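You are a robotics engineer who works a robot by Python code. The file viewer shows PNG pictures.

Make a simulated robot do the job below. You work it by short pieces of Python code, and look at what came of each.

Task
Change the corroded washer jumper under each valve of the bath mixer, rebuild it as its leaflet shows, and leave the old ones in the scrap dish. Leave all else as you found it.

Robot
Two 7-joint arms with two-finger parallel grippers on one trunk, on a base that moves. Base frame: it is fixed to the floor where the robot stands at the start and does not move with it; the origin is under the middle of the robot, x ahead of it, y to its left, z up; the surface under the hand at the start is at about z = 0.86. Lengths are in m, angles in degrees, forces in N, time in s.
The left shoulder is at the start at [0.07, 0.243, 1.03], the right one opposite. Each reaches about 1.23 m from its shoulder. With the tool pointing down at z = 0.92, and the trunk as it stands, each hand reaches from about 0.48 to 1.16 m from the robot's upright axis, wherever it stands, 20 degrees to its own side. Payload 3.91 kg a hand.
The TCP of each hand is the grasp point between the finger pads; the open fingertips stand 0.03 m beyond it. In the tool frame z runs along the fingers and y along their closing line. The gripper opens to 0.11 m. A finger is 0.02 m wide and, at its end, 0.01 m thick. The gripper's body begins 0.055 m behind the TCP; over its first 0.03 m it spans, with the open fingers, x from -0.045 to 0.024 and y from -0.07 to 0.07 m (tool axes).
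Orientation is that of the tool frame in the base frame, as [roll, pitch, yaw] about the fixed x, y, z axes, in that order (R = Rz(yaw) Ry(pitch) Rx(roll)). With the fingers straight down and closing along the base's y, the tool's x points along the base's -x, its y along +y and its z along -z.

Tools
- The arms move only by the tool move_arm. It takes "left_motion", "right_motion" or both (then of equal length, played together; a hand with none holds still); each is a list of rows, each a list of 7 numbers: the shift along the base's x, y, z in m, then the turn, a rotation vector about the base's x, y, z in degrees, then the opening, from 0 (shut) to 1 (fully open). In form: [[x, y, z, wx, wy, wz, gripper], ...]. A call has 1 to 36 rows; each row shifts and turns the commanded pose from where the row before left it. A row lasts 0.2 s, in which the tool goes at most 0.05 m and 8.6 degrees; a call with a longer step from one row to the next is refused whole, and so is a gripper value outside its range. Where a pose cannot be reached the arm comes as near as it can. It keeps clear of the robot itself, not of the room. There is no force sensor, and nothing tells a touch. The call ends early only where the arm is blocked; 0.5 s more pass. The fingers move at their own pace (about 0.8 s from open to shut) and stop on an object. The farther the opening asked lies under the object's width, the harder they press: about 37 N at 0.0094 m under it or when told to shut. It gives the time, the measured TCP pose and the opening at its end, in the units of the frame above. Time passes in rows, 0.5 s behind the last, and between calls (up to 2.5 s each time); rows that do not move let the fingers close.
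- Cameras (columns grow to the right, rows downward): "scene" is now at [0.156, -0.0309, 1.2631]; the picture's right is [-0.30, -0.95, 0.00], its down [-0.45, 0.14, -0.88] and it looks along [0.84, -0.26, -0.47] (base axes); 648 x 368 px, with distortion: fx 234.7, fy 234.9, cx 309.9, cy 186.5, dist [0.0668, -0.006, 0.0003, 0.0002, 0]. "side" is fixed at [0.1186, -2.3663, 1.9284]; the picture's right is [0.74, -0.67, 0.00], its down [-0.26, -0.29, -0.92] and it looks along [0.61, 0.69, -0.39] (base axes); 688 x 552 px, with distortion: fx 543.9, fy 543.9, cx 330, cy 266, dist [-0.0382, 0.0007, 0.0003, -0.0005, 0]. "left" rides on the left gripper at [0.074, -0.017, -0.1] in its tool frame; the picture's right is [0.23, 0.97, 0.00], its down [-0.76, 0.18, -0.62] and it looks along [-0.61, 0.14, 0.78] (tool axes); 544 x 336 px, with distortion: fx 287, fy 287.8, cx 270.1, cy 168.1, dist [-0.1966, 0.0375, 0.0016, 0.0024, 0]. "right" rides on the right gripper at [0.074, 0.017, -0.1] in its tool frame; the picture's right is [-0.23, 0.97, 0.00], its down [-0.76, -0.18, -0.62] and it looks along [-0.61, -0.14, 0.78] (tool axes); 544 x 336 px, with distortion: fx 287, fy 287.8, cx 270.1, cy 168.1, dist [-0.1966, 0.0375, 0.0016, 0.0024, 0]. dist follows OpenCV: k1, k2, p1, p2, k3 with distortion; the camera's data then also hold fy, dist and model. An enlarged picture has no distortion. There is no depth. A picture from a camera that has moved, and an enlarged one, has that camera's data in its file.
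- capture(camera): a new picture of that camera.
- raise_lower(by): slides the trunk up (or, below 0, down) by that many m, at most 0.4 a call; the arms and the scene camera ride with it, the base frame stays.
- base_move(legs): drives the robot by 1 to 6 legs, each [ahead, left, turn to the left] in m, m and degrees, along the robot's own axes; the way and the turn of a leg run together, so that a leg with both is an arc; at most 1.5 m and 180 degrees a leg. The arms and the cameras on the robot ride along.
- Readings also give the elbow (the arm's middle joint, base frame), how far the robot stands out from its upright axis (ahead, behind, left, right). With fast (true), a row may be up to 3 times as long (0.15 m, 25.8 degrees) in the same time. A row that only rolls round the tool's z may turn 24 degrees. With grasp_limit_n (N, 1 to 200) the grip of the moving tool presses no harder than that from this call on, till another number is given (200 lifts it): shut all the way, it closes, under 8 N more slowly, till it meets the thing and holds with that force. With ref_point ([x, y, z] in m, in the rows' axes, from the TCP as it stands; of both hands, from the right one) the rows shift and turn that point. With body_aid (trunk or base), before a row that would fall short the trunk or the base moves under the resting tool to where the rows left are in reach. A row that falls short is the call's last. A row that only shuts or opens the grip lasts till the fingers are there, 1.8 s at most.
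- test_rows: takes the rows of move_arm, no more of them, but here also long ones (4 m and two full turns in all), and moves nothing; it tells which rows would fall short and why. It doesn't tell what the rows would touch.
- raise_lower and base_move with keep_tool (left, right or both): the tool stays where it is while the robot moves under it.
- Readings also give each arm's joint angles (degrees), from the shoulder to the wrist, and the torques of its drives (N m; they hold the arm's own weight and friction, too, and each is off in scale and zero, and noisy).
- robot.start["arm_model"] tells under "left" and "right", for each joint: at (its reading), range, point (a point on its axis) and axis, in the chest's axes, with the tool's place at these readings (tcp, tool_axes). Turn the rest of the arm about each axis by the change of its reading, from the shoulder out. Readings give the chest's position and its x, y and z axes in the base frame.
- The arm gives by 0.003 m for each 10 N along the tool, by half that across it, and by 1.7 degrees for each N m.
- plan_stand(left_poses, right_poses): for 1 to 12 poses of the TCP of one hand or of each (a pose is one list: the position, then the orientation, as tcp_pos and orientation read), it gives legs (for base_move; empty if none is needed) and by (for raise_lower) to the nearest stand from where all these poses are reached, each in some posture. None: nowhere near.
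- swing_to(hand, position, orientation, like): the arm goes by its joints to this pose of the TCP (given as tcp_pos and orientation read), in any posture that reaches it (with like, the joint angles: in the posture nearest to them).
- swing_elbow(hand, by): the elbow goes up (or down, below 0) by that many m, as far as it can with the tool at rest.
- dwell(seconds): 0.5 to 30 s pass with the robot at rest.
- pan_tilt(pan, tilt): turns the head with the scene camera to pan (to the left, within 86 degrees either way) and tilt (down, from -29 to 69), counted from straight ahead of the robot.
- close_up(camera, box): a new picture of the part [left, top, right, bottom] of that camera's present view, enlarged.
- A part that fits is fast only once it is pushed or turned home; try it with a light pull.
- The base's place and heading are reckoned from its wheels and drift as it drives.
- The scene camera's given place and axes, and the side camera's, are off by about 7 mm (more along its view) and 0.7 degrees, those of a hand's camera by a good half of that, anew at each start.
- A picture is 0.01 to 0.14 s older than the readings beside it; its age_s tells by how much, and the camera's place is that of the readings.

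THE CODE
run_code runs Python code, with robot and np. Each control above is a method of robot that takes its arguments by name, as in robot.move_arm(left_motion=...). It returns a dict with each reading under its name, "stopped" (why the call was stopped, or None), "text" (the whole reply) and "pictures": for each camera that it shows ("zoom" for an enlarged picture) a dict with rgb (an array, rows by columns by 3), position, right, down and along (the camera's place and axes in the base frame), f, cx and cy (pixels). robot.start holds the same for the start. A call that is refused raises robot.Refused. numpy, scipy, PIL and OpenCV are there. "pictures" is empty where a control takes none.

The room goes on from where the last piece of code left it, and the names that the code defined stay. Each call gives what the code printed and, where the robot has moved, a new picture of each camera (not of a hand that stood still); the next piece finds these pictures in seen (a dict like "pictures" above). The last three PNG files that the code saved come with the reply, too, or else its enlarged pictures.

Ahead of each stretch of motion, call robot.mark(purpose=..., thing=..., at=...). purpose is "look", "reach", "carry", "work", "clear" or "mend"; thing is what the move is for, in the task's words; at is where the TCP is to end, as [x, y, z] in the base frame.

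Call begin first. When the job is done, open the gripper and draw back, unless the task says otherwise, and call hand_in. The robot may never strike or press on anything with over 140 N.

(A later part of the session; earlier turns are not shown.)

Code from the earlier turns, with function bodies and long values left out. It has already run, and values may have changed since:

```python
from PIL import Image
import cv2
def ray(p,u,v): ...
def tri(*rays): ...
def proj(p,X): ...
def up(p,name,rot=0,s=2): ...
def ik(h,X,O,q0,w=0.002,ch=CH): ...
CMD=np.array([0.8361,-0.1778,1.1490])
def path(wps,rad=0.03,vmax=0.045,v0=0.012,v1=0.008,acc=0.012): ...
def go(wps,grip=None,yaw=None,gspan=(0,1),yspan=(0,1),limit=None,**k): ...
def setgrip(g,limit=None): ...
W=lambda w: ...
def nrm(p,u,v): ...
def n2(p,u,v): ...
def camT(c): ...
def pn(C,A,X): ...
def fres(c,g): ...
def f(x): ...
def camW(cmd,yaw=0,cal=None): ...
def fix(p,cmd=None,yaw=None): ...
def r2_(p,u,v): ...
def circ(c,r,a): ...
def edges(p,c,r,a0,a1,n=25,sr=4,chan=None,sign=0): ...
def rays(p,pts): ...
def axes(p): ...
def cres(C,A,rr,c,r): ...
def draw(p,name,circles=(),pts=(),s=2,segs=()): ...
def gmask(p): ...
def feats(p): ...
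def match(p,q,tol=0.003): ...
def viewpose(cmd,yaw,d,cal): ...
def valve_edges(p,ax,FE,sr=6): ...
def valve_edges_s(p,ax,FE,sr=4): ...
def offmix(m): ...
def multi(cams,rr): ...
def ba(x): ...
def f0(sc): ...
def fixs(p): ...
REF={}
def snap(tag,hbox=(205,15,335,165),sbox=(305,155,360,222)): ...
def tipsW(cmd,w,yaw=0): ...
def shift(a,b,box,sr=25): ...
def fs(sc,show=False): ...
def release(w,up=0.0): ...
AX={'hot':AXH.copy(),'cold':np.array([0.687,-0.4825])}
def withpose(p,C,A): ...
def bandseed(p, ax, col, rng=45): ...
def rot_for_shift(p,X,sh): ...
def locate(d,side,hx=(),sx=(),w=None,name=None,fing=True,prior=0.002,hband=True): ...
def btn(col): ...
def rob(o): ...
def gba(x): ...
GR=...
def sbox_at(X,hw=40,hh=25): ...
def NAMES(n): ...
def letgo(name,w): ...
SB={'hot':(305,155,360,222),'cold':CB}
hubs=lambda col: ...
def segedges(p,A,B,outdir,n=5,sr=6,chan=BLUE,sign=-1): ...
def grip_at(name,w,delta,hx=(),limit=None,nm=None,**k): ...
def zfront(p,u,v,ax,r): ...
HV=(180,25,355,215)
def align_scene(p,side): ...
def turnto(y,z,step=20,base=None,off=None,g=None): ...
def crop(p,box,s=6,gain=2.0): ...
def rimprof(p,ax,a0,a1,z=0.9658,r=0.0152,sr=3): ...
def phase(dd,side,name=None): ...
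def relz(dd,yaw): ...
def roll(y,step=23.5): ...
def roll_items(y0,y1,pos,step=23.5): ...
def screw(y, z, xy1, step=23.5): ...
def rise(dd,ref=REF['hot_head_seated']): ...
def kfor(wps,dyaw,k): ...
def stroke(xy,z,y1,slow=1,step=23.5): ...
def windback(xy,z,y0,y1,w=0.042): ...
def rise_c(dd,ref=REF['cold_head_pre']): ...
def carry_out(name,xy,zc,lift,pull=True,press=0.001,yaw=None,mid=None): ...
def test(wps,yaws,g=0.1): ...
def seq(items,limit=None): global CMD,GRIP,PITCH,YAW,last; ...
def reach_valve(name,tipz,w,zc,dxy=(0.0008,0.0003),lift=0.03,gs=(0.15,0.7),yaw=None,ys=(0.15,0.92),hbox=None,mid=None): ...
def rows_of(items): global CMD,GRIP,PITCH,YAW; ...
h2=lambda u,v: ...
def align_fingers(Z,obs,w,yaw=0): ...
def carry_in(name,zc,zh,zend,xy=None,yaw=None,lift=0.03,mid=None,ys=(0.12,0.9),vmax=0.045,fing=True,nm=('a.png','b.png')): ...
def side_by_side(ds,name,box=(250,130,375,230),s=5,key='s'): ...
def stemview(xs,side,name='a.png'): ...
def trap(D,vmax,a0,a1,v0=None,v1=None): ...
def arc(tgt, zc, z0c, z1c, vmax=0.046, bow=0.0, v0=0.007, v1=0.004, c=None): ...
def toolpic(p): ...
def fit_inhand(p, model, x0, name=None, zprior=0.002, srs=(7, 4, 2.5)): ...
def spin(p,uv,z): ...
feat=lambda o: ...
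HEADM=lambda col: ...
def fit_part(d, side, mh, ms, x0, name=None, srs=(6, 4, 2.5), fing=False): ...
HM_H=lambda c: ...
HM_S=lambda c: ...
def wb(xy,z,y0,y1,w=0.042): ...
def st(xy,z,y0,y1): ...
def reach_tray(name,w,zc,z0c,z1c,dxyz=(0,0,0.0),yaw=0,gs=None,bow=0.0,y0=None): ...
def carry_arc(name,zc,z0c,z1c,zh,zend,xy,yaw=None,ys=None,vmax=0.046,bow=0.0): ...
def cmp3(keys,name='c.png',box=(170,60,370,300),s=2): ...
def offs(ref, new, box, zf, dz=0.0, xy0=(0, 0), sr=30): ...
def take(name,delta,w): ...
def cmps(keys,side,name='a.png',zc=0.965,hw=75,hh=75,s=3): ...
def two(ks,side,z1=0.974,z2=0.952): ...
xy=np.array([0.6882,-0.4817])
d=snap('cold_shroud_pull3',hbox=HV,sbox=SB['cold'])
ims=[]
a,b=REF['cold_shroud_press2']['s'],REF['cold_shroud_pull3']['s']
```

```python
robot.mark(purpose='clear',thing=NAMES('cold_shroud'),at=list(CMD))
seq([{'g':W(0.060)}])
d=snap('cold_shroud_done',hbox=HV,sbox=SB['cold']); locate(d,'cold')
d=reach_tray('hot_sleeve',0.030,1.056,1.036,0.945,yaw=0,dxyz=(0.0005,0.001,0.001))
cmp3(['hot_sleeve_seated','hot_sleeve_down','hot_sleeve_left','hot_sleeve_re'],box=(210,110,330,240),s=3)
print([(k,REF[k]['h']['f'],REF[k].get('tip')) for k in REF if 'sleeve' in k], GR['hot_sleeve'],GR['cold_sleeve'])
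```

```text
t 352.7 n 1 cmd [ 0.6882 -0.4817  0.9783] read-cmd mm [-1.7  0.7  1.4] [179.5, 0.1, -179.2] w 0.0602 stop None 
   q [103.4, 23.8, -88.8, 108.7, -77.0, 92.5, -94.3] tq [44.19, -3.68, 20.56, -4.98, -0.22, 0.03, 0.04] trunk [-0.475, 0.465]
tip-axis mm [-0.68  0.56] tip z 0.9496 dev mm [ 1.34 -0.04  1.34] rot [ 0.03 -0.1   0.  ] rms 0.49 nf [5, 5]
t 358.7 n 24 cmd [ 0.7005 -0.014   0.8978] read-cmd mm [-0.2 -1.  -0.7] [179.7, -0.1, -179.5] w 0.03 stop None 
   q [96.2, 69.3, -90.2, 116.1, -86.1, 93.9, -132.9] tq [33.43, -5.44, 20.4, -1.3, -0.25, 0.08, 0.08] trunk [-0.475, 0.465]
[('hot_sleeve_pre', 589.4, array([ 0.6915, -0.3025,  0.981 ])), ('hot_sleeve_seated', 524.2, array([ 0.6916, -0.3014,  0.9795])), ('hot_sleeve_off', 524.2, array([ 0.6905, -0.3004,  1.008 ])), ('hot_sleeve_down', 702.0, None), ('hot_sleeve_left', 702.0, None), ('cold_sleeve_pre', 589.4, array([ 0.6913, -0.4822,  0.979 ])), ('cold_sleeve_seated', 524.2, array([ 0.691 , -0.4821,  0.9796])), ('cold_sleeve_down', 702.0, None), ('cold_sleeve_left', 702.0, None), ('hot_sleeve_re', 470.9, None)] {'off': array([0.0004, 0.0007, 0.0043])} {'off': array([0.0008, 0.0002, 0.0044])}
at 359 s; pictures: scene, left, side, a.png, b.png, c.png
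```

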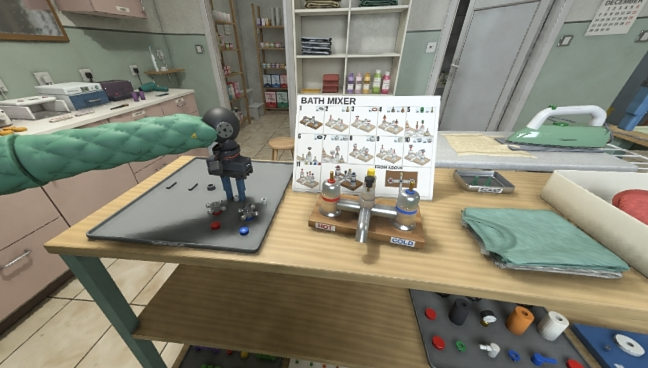

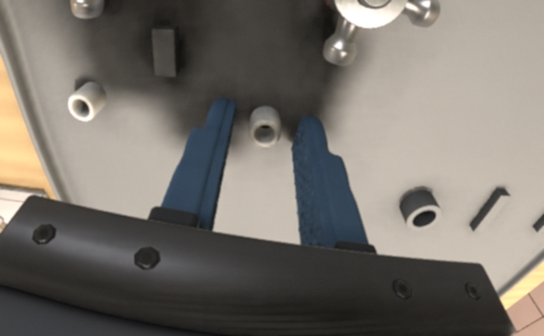

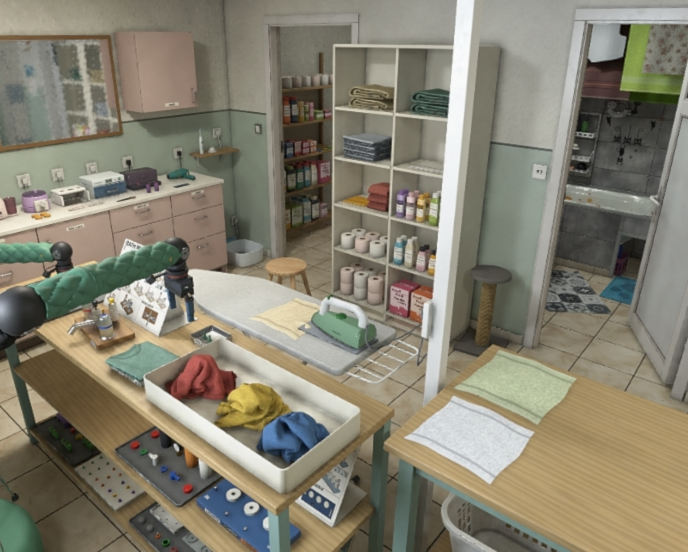

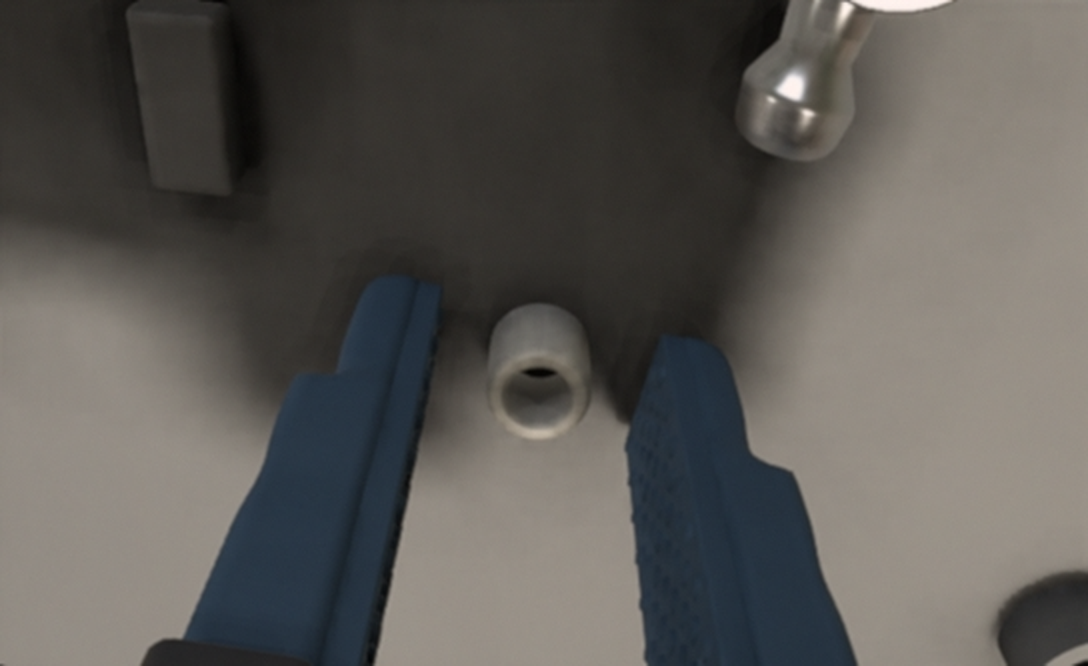

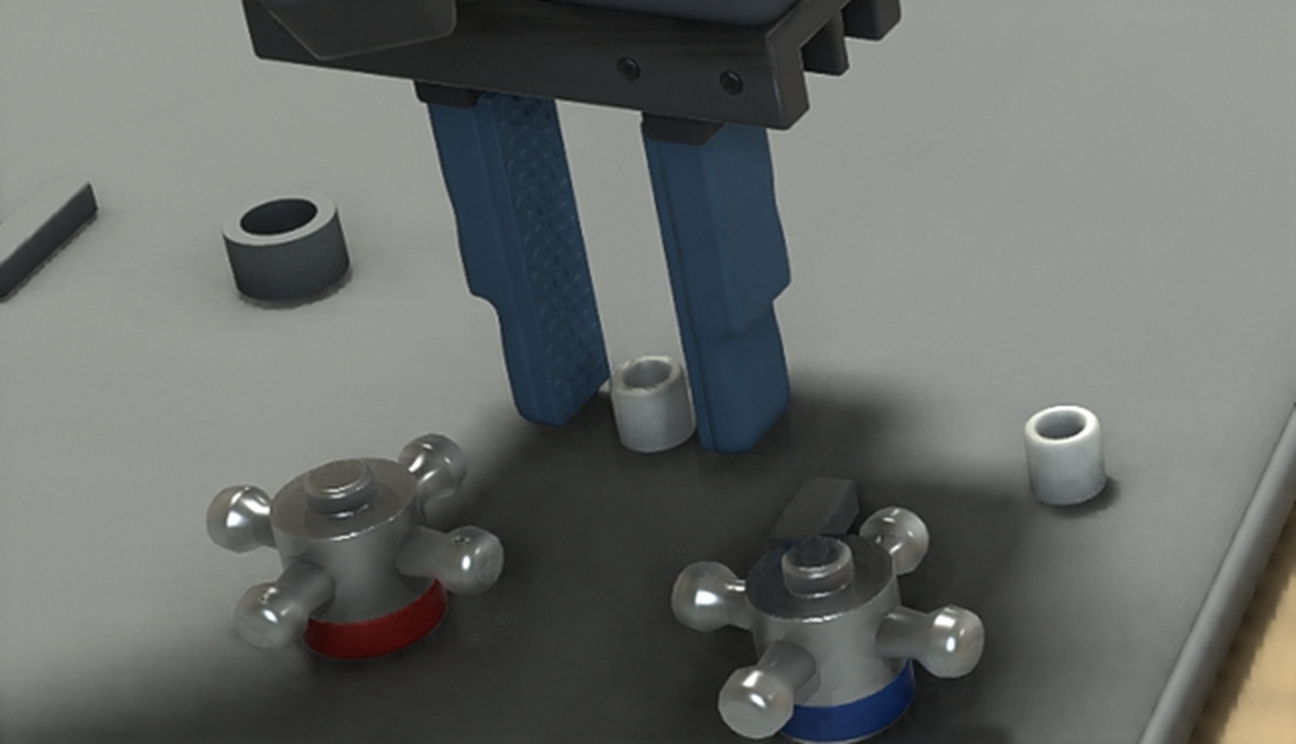

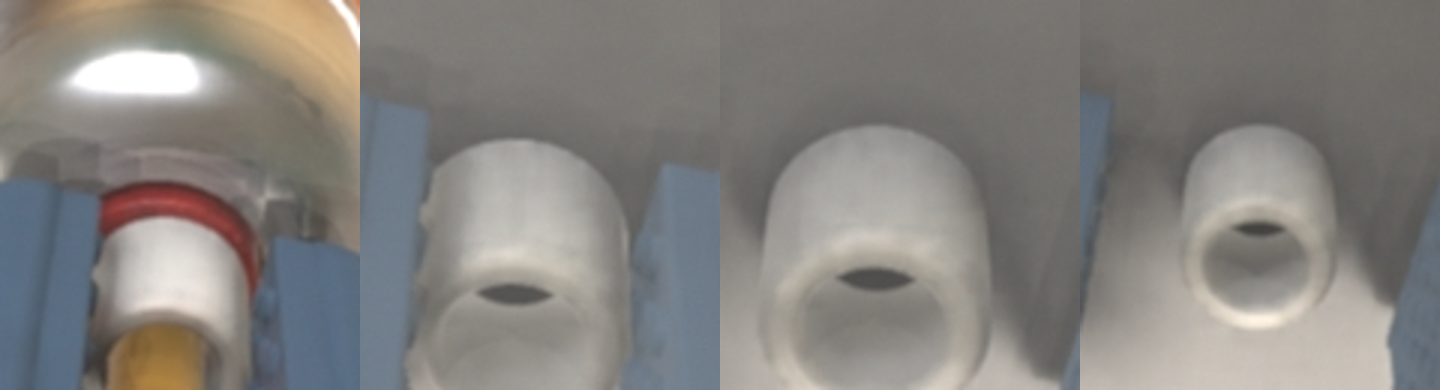

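```python
def reproj(p,like):
    def KR(q):
        T=toolpic(q); return np.array([[q['f'],0,q['cx']],[0,q.get('fy',q['f']),q['cy']],[0,0,1]])@np.array([T['right'],T['down'],T['along']])
    Hm=KR(like)@np.linalg.inv(KR(p)); q=dict(like); h,w=like['rgb'].shape[:2]
    q['rgb']=cv2.warpPerspective(p['rgb'],Hm,(w,h),flags=cv2.INTER_CUBIC); return q
def cmp3(keys,name='c.png',box=(170,60,370,300),s=2):
    like=REF[keys[-1]]['h']
    Image.fromarray(np.hstack([crop(reproj(REF[k]['h'],like),box,s,1.0) for k in keys])).save(name)
cmp3(['hot_sleeve_seated','hot_sleeve_off','hot_sleeve_down','hot_sleeve_re'],box=(220,120,320,240),s=4)
ref=reproj(REF['hot_sleeve_down']['h'],d['h'])
for dz in (0,0.001): offs(ref,d['h'],(250,145,290,218),0.005,dz)
print({k:(v if not hasattr(v,'shape') or v.size<4 else '') for k,v in d['h'].items()})
```

```text
shift [-0.2 -4. ] 0.81 offset mm [-1.27 -0.36  0.  ]
shift [-0.2 -4. ] 0.81 offset mm [-1.86 -0.48  1.  ]
{'position': array([ 0.6311, -0.0285,  0.988 ]), 'right': array([-0.235 ,  0.972 ,  0.0002]), 'down': array([0.7557, 0.1826, 0.6289]), 'along': array([ 0.6113,  0.148 , -0.7775]), 'f': 470.9, 'cx': 277.5, 'cy': 254.1, 'age_s': 0.076, 'rgb': '', 'cmd': array([ 0.7005, -0.014 ,  0.8978]), 'yaw': np.float64(0.0)}
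at 359 s; pictures: c.png
```

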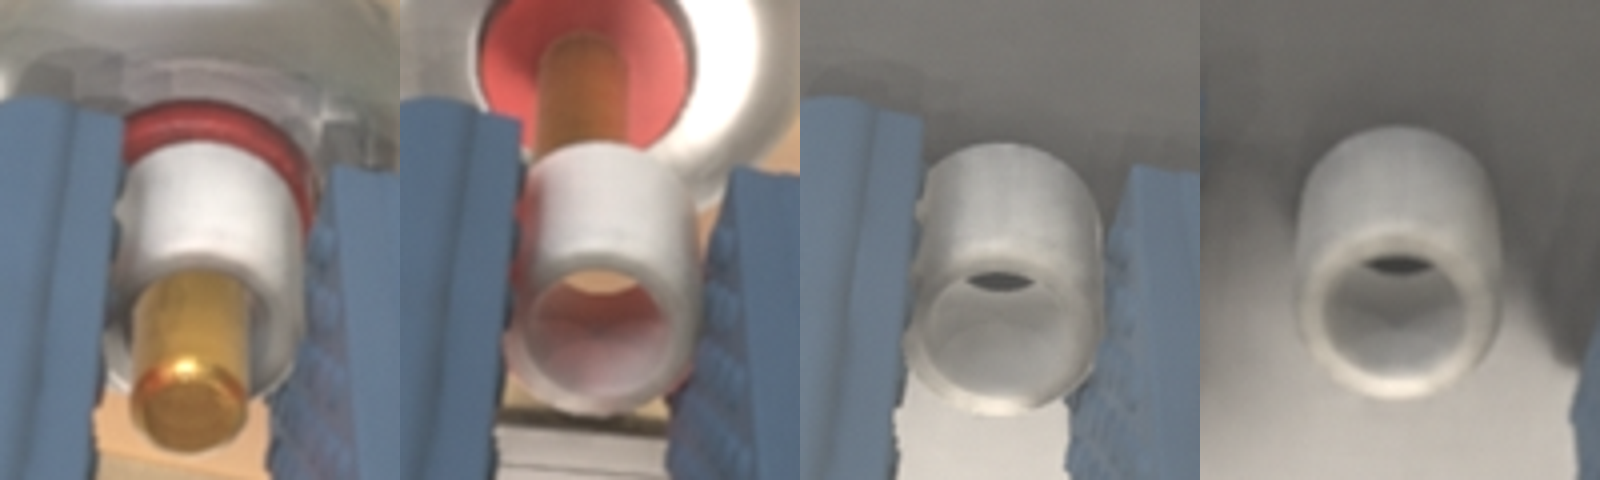

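```python
d=take('hot_sleeve',np.zeros(3),0.02)
o=offs(reproj(REF['hot_sleeve_down']['h'],d['h']),d['h'],(250,145,290,218),0.005)
assert abs(last['left_grip_width']-0.0135)<0.0008
d=carry_arc('hot_sleeve',1.065,0.935,1.045,1.038,1.007,(0.6915+0.0016,-0.3013))
locate(d,'hot',name=('a.png','b.png'))
```

```text
t 359.4 n 1 cmd [ 0.7005 -0.014   0.8978] read-cmd mm [-0.2 -1.  -0.3] [179.7, -0.2, -179.5] w 0.0136 stop None 
   q [96.2, 69.3, -90.2, 116.0, -86.0, 94.0, -132.9] tq [34.07, -4.98, 18.64, -1.27, -0.28, 0.17, -0.03] trunk [-0.475, 0.465]
shift [ 0.4 -3.5] 0.96 offset mm [-1.15 -0.15  0.  ]
[[0.696, -0.186, 1.065], [0.695, -0.221, 1.065], [0.694, -0.249, 1.065], [0.694, -0.272, 1.065], [0.693, -0.288, 1.065], [0.693, -0.298, 1.059], [0.693, -0.301, 1.048], [0.693, -0.301, 1.041], [0.693, -0.301, 1.038]]
t 363.9 n 17 cmd [ 0.6931 -0.3013  1.038 ] read-cmd mm [-0.9  0.5  0.5] [-180.0, 0.0, -179.5] w 0.0136 stop None 
   q [106.0, 41.8, -85.6, 114.0, -73.2, 98.5, -105.9] tq [40.55, -6.19, 18.54, -4.55, -0.29, -0.02, 0.1] trunk [-0.475, 0.465]
tip-axis mm [ 1.65 -0.24] tip z 1.0083 dev mm [-0.21 -1.16  0.27] rot [-0.   -0.03  0.01] rms 0.54 nf [5, 5]
at 364 s; pictures: scene, left, side, c.png, a.png, b.png
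```

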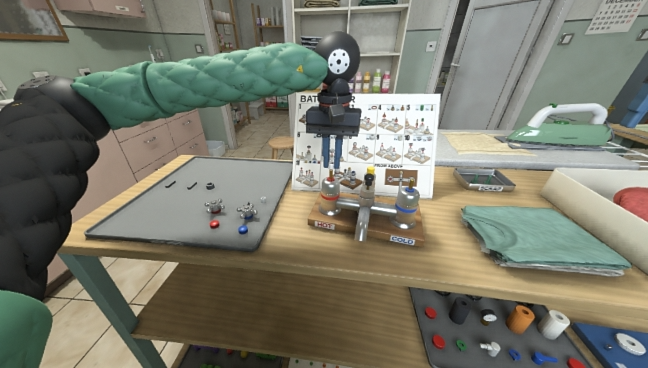

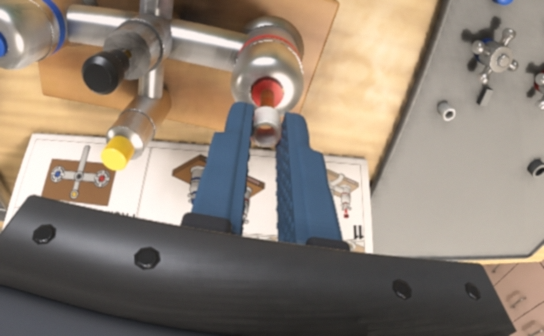

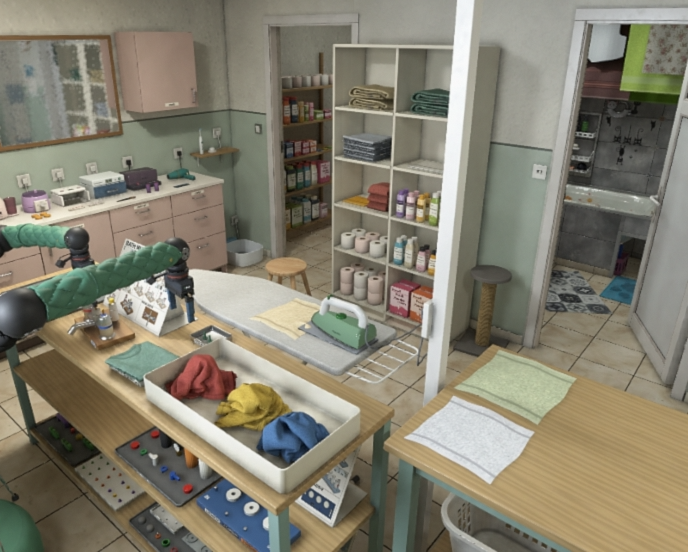

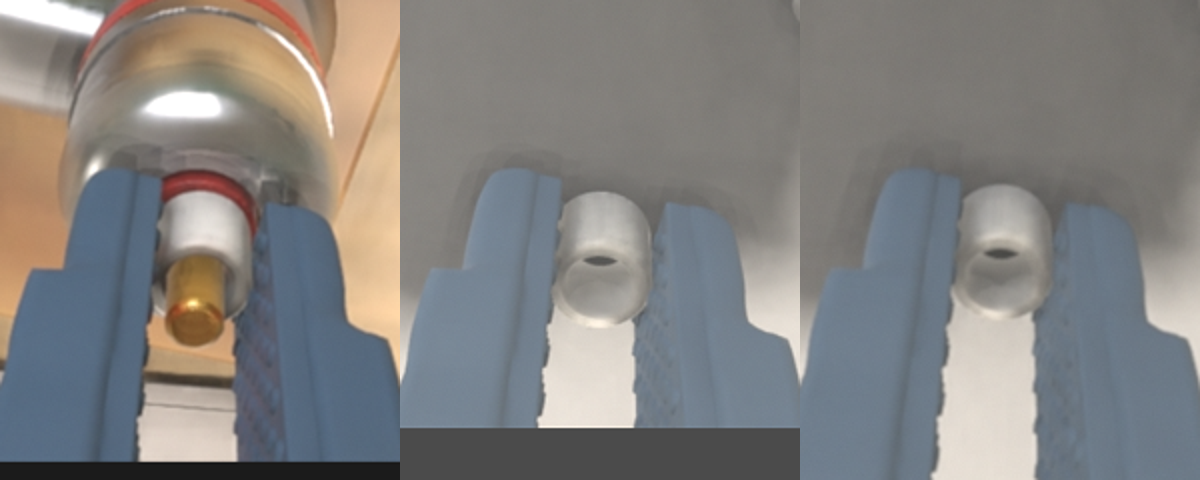

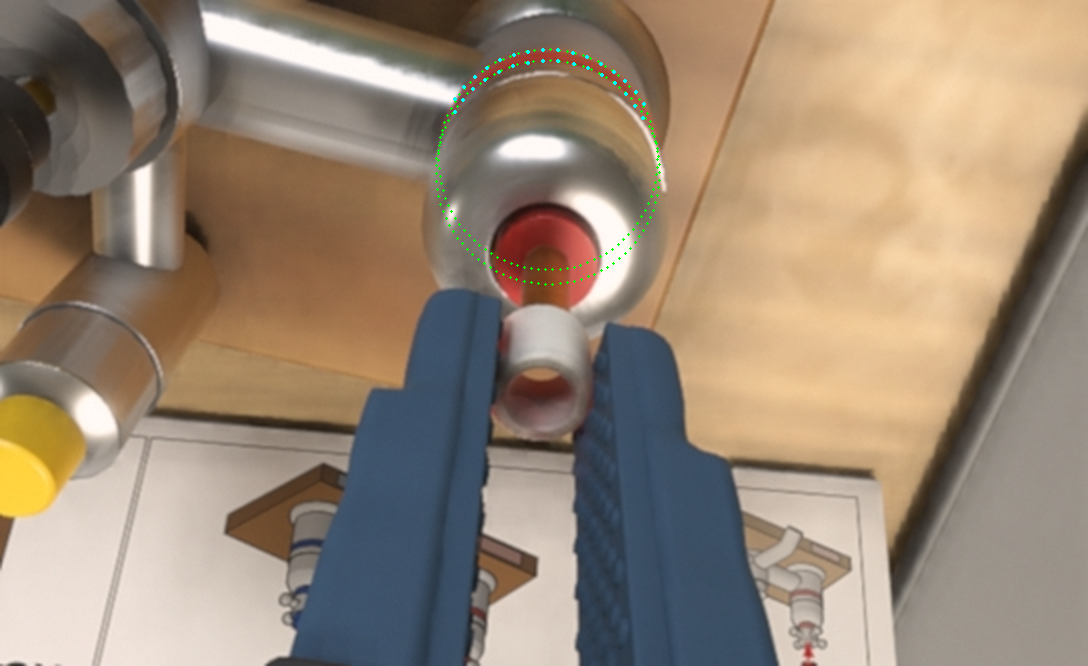

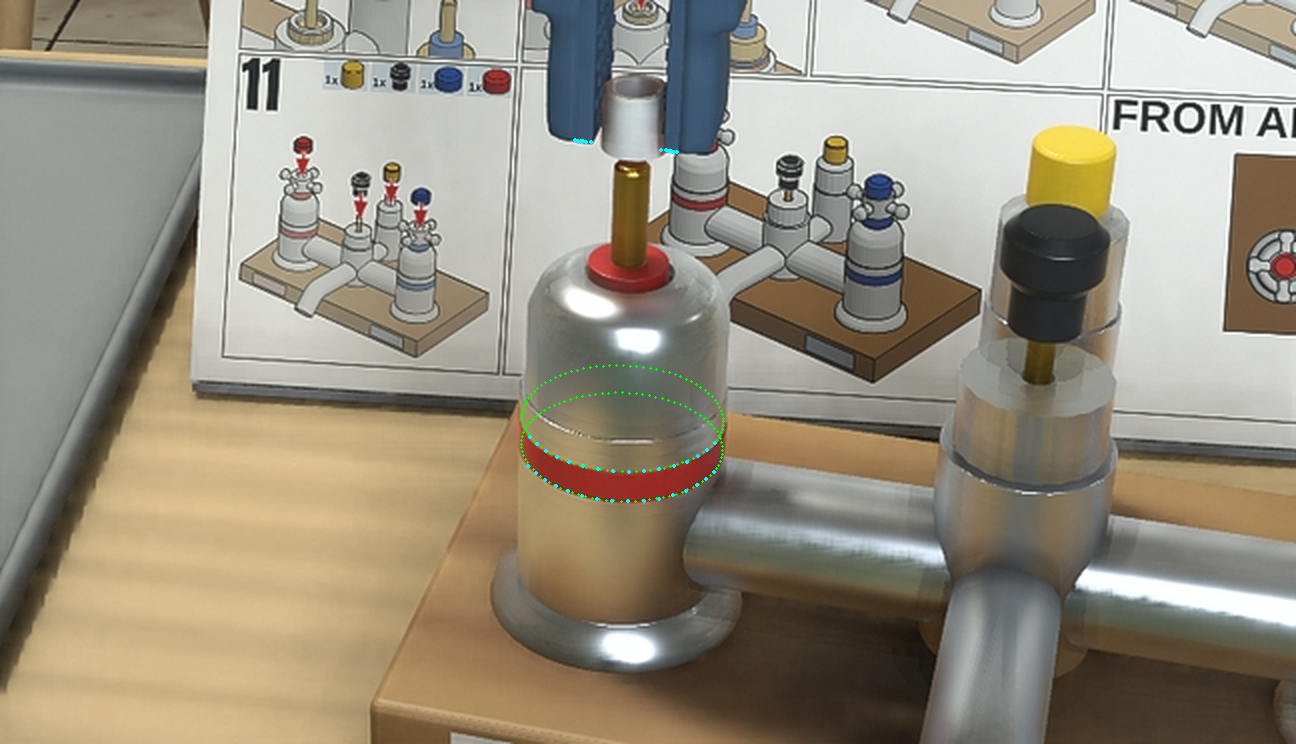

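```python
def track(ref,d,side,off,zf,hh=(20,36),sh=(13,20),dv=0,show=True,sdv=0):
    # off: fingertips minus the part's bottom centre in the reference; zf: feature height over the part's bottom
    X0=ref['tip']-off+[0,0,zf]; Xg=d['tip']-off+[0,0,zf]; R=[]; tiles=[]
    for key,(hw,hv),dv_ in (('H',hh,dv),('S',sh,sdv)):
        A,B=ref[key],d[key]; u0=proj(A,X0); u1=proj(B,Xg)
        def K(q): return np.array([[q['f'],0,q['cx']],[0,q.get('fy',q['f']),q['cy']],[0,0,1]])
        za=(X0-A['position'])@A['along']; zb=(Xg-B['position'])@B['along']; s=(B['f']/zb)/(A['f']/za)
        M=np.float32([[s,0,u1[0]-s*u0[0]],[0,s,u1[1]-s*u0[1]]]); Aw={'rgb':cv2.warpAffine(A['rgb'],M,B['rgb'].shape[1::-1],flags=cv2.INTER_CUBIC)}
        box=(u1[0]-hw,max(u1[1]-hv+dv_,0),u1[0]+hw,u1[1]+hv+dv_); s_=shift(Aw,B,box,12); R.append(ray(B,*(u1+s_[0]))); print(key,s_[0].round(2),'%.2f'%s_[1],end='; ')
        bb=tuple(int(v) for v in box); tiles+=[cv2.resize(crop(q,bb,1,1.0),(300,400),interpolation=cv2.INTER_CUBIC) for q in (Aw,B)]
    X,e=tri(*R); X=X-[0,0,zf]
    print('\npart-axis mm',((X[:2]-AX[side])*1e3).round(2),'bottom %.4f'%X[2],'tips over bottom mm',((d['tip']-X)*1e3).round(2),'miss %.2f'%(e[0]*1e3))
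    if show: Image.fromarray(np.hstack(tiles)).save('c.png')
    d['part']=X; return X
X=track(REF['hot_sleeve_off'],d,'hot',GR['hot_sleeve']['off'],0.007,hh=(19,34),sh=(12,21))
```

```text
H [ 0.06 -3.09] 0.98; S [-0.44  1.68] 0.94; 
part-axis mm [ 0.48 -1.05] bottom 1.0035 tips over bottom mm [1.18 0.8  4.76] miss 0.09
at 364 s; pictures: c.png
```

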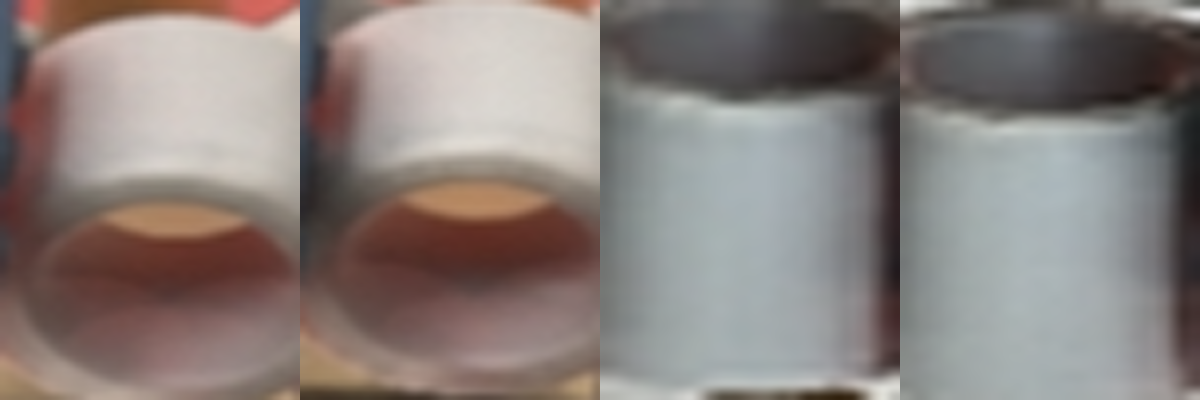

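```python
xy=CMD[:2]+[-0.0004,0.0]
seq([{'P':[np.r_[xy,z] for z in (1.0355,1.0325,1.029)]}])
d=snap('hot_sleeve_h2',hbox=HV,sbox=SB['hot']); locate(d,'hot',name=('a.png','b.png'))
```

```text
t 364.8 n 3 cmd [ 0.6927 -0.3013  1.029 ] read-cmd mm [-1.1  0.6  1. ] [-180.0, 0.0, -179.5] w 0.0136 stop None 
   q [105.5, 42.1, -85.7, 114.6, -73.9, 98.1, -105.8] tq [39.63, -3.34, 17.26, -3.42, -0.18, 0.48, 0.08] trunk [-0.475, 0.465]
tip-axis mm [0.6  0.49] tip z 1.0002 dev mm [-0.86 -0.43  1.2 ] rot [-0.01 -0.02  0.01] rms 0.54 nf [5, 5]
at 365 s; pictures: scene, left, side, a.png, b.png
```

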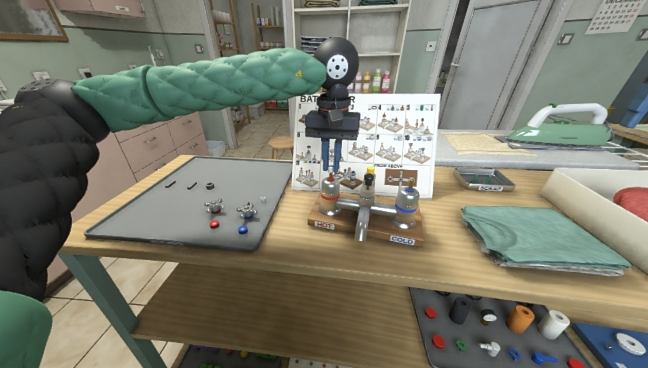

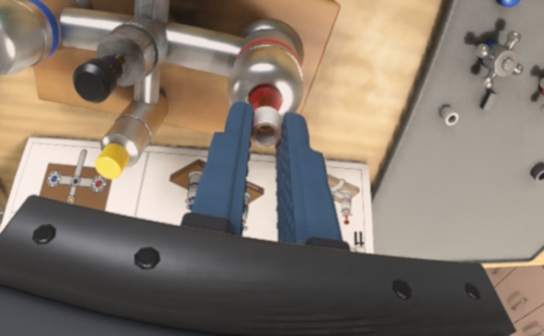

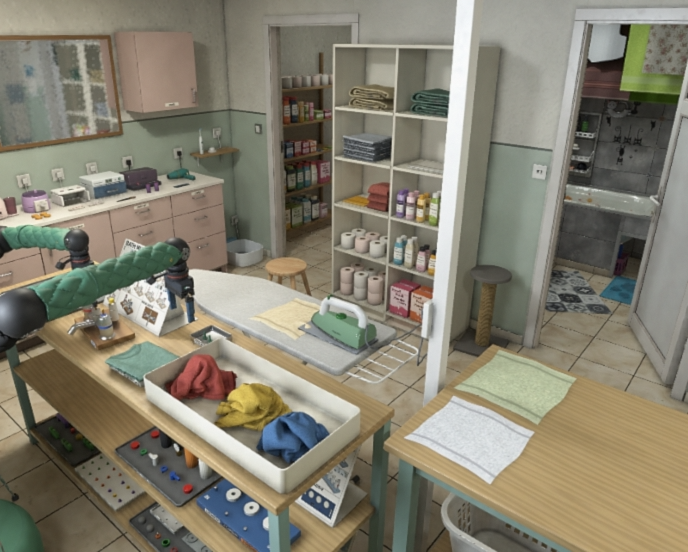

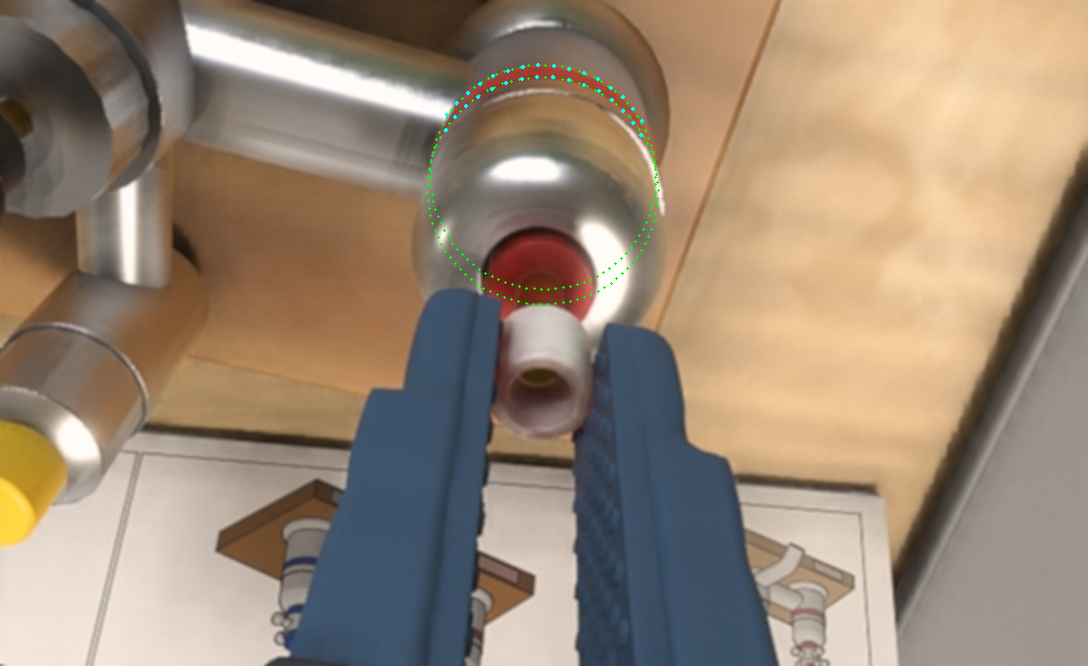

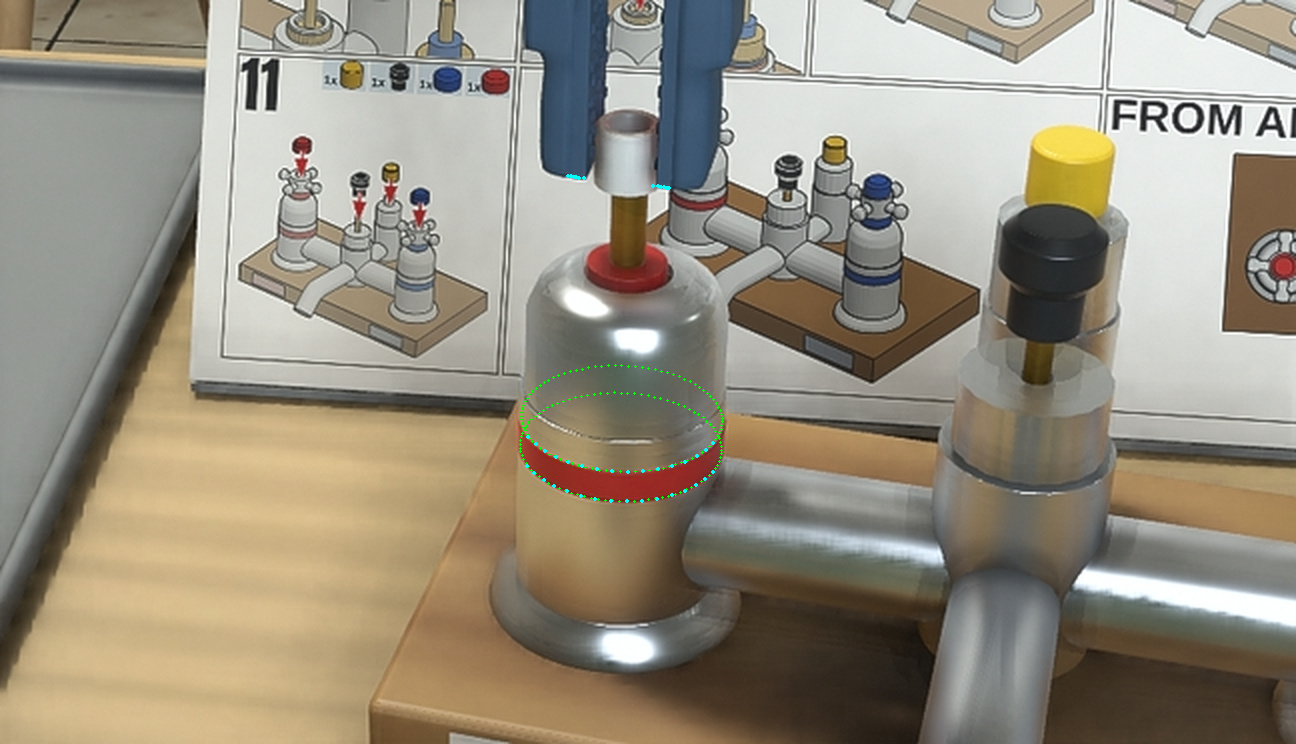

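```python
xy=CMD[:2]+[0.0002,-0.0010]
seq([{'P':[np.r_[xy,z] for z in (1.024,1.017,1.012,1.0090)]}])
d=snap('hot_sleeve_in',hbox=HV,sbox=SB['hot']); locate(d,'hot')
robot.mark(purpose='work',thing=NAMES('hot_sleeve'),at=[*xy,1.0035])
seq([{'P':[np.r_[xy,z] for z in (1.006,1.0035)]}])
d=snap('hot_sleeve_press',hbox=HV,sbox=SB['hot']); locate(d,'hot',prior=0.005)
def both(ks,side,zc,hw=30,hh=36,s=6,hbox=(220,120,320,240),hs=3):
    a=np.hstack(cmps(ks,side,zc=zc,hw=hw,hh=hh,s=s)); like=REF[ks[-1]]['h']
    b=np.hstack([cv2.resize(crop(reproj(REF[k]['h'],like),hbox,1,1.0),(2*hw*s,int(2*hw*s*(hbox[3]-hbox[1])/(hbox[2]-hbox[0]))),interpolation=cv2.INTER_CUBIC) for k in ks])
    Image.fromarray(np.vstack([a,b])).save('a.png')
both(['hot_sleeve_pre','hot_sleeve_seated','hot_sleeve_in','hot_sleeve_press'],'hot',0.986)
```

```text
t 365.8 n 4 cmd [ 0.6929 -0.3023  1.009 ] read-cmd mm [-2.5  0.8  1.6] [-180.0, 0.0, -179.5] w 0.0136 stop None 
   q [104.1, 42.2, -86.3, 115.3, -75.3, 97.2, -105.5] tq [41.61, -5.42, 17.98, -3.28, 0.02, 0.35, 0.09] trunk [-0.475, 0.465]
tip-axis mm [ 0.58 -0.18] tip z 0.9811 dev mm [-1.08 -0.09  2.11] rot [-0.03  0.02  0.02] rms 0.46 nf [5, 5]
t 366.4 n 2 cmd [ 0.6929 -0.3023  1.0035] read-cmd mm [-2.6  0.9  7. ] [180.0, 0.3, -179.5] w 0.0136 stop None 
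   q [104.2, 42.4, -86.7, 115.4, -75.5, 96.7, -105.6] tq [34.75, -7.93, 10.98, -0.26, 0.13, 0.28, 0.08] trunk [-0.475, 0.465]
tip-axis mm [ 0.85 -0.2 ] tip z 0.9800 dev mm [-0.82 -0.12  6.46] rot [-0.02 -0.03  0.02] rms 0.46 nf [5, 5]
at 366 s; pictures: scene, left, side, a.png
```

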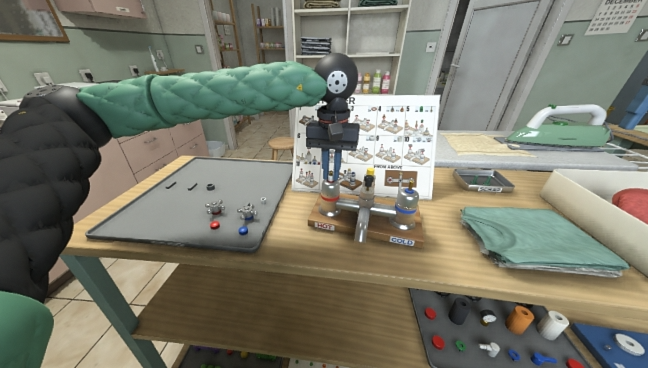

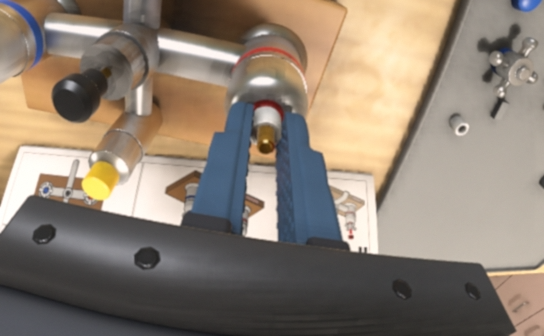

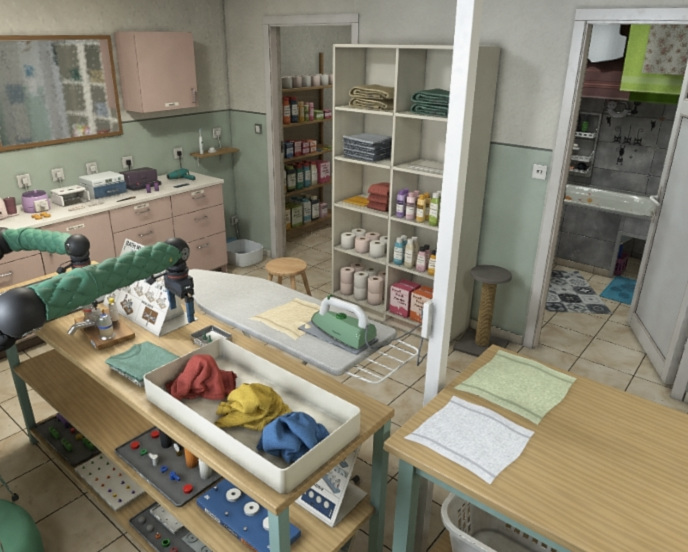

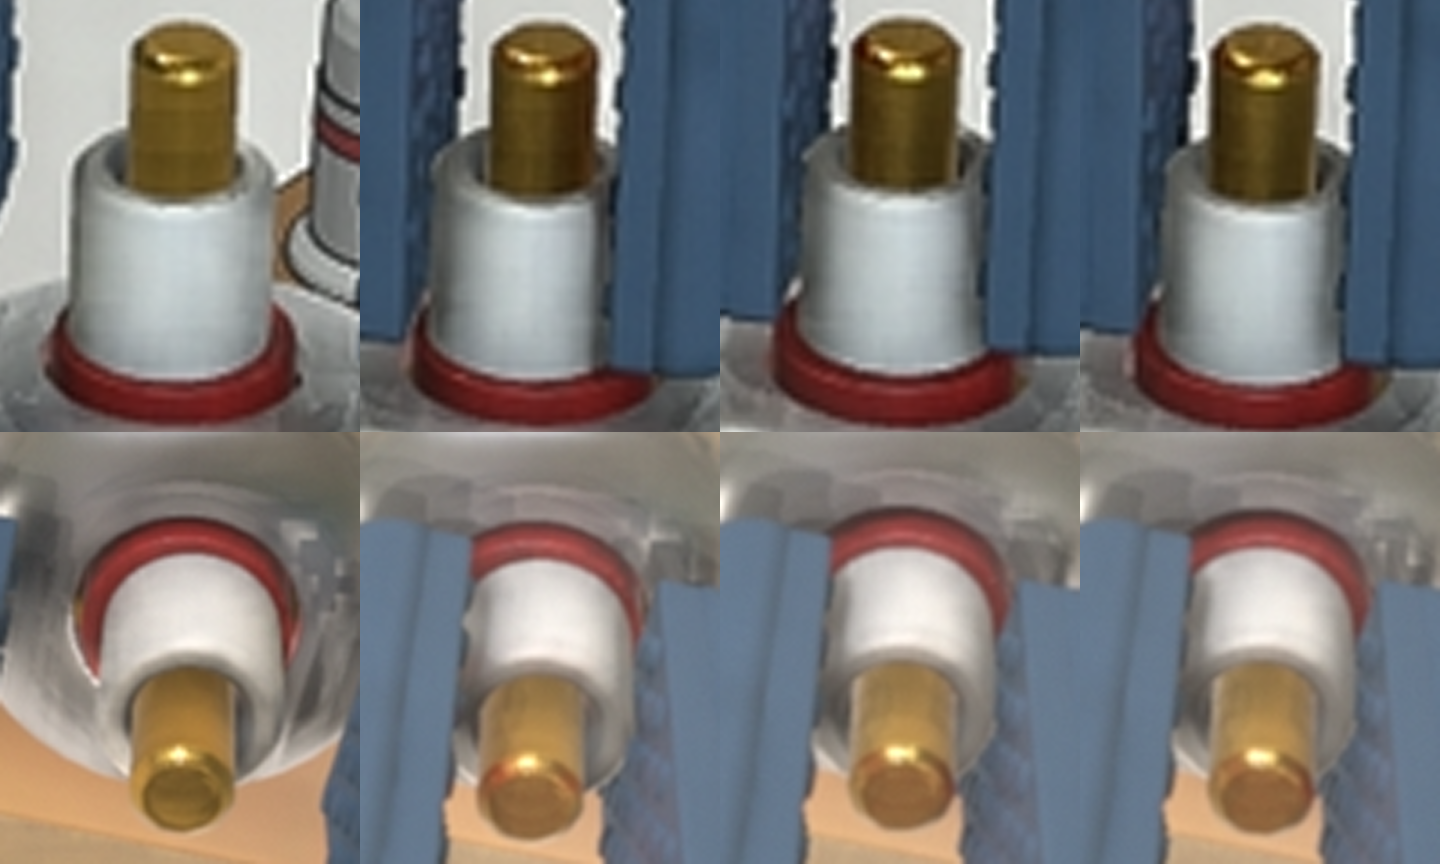

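```python
seq([{'P':[np.r_[xy,z] for z in (1.0065,1.0085)]}])
robot.mark(purpose='clear',thing=NAMES('hot_sleeve'),at=list(CMD))
seq([{'g':W(0.030)}])
d=snap('hot_sleeve_done',hbox=HV,sbox=SB['hot']); locate(d,'hot')
d=reach_tray('cold_sleeve',0.030,1.045,1.036,0.945,yaw=0,dxyz=(0.0,0.001,0.0018))
o=offs(reproj(REF['cold_sleeve_down']['h'],d['h']),d['h'],(250,145,290,218),0.005)
both(['hot_sleeve_pre','hot_sleeve_press','hot_sleeve_done'],'hot',0.986); import shutil; shutil.copy('a.png','c.png'); up(d['h'],'a.png')
```

```text
t 366.9 n 2 cmd [ 0.6929 -0.3023  1.0085] read-cmd mm [-2.5  0.8  2.1] [179.9, -0.1, -179.5] w 0.0136 stop None 
   q [104.2, 42.3, -86.7, 115.3, -75.3, 96.8, -105.6] tq [39.84, -4.27, 15.11, -2.49, -0.48, 0.27, 0.25] trunk [-0.475, 0.465]
t 367.7 n 1 cmd [ 0.6929 -0.3023  1.0085] read-cmd mm [-1.9  0.8  0.1] [179.9, -0.2, -179.5] w 0.0297 stop None 
   q [104.1, 42.2, -86.8, 115.4, -75.4, 96.8, -105.4] tq [42.66, -4.86, 19.49, -3.91, -0.27, -0.05, 0.29] trunk [-0.475, 0.465]
tip-axis mm [ 0.59 -0.38] tip z 0.9778 dev mm [-1.07 -0.29 -0.65] rot [-0.01  0.03  0.01] rms 0.44 nf [5, 5]
t 371.8 n 17 cmd [ 0.705  -0.104   0.8977] read-cmd mm [-2.8  0.6  2.2] [-180.0, -0.2, -179.5] w 0.0297 stop None 
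   q [96.6, 62.0, -90.3, 117.8, -85.0, 93.2, -123.8] tq [35.3, -4.51, 18.87, -0.69, -0.17, 0.19, 0.17] trunk [-0.475, 0.465]
shift [-0.8  1.2] 0.80 offset mm [ 0.46 -0.13  0.  ]
at 372 s; pictures: scene, left, side, b.png, c.png, a.png
```

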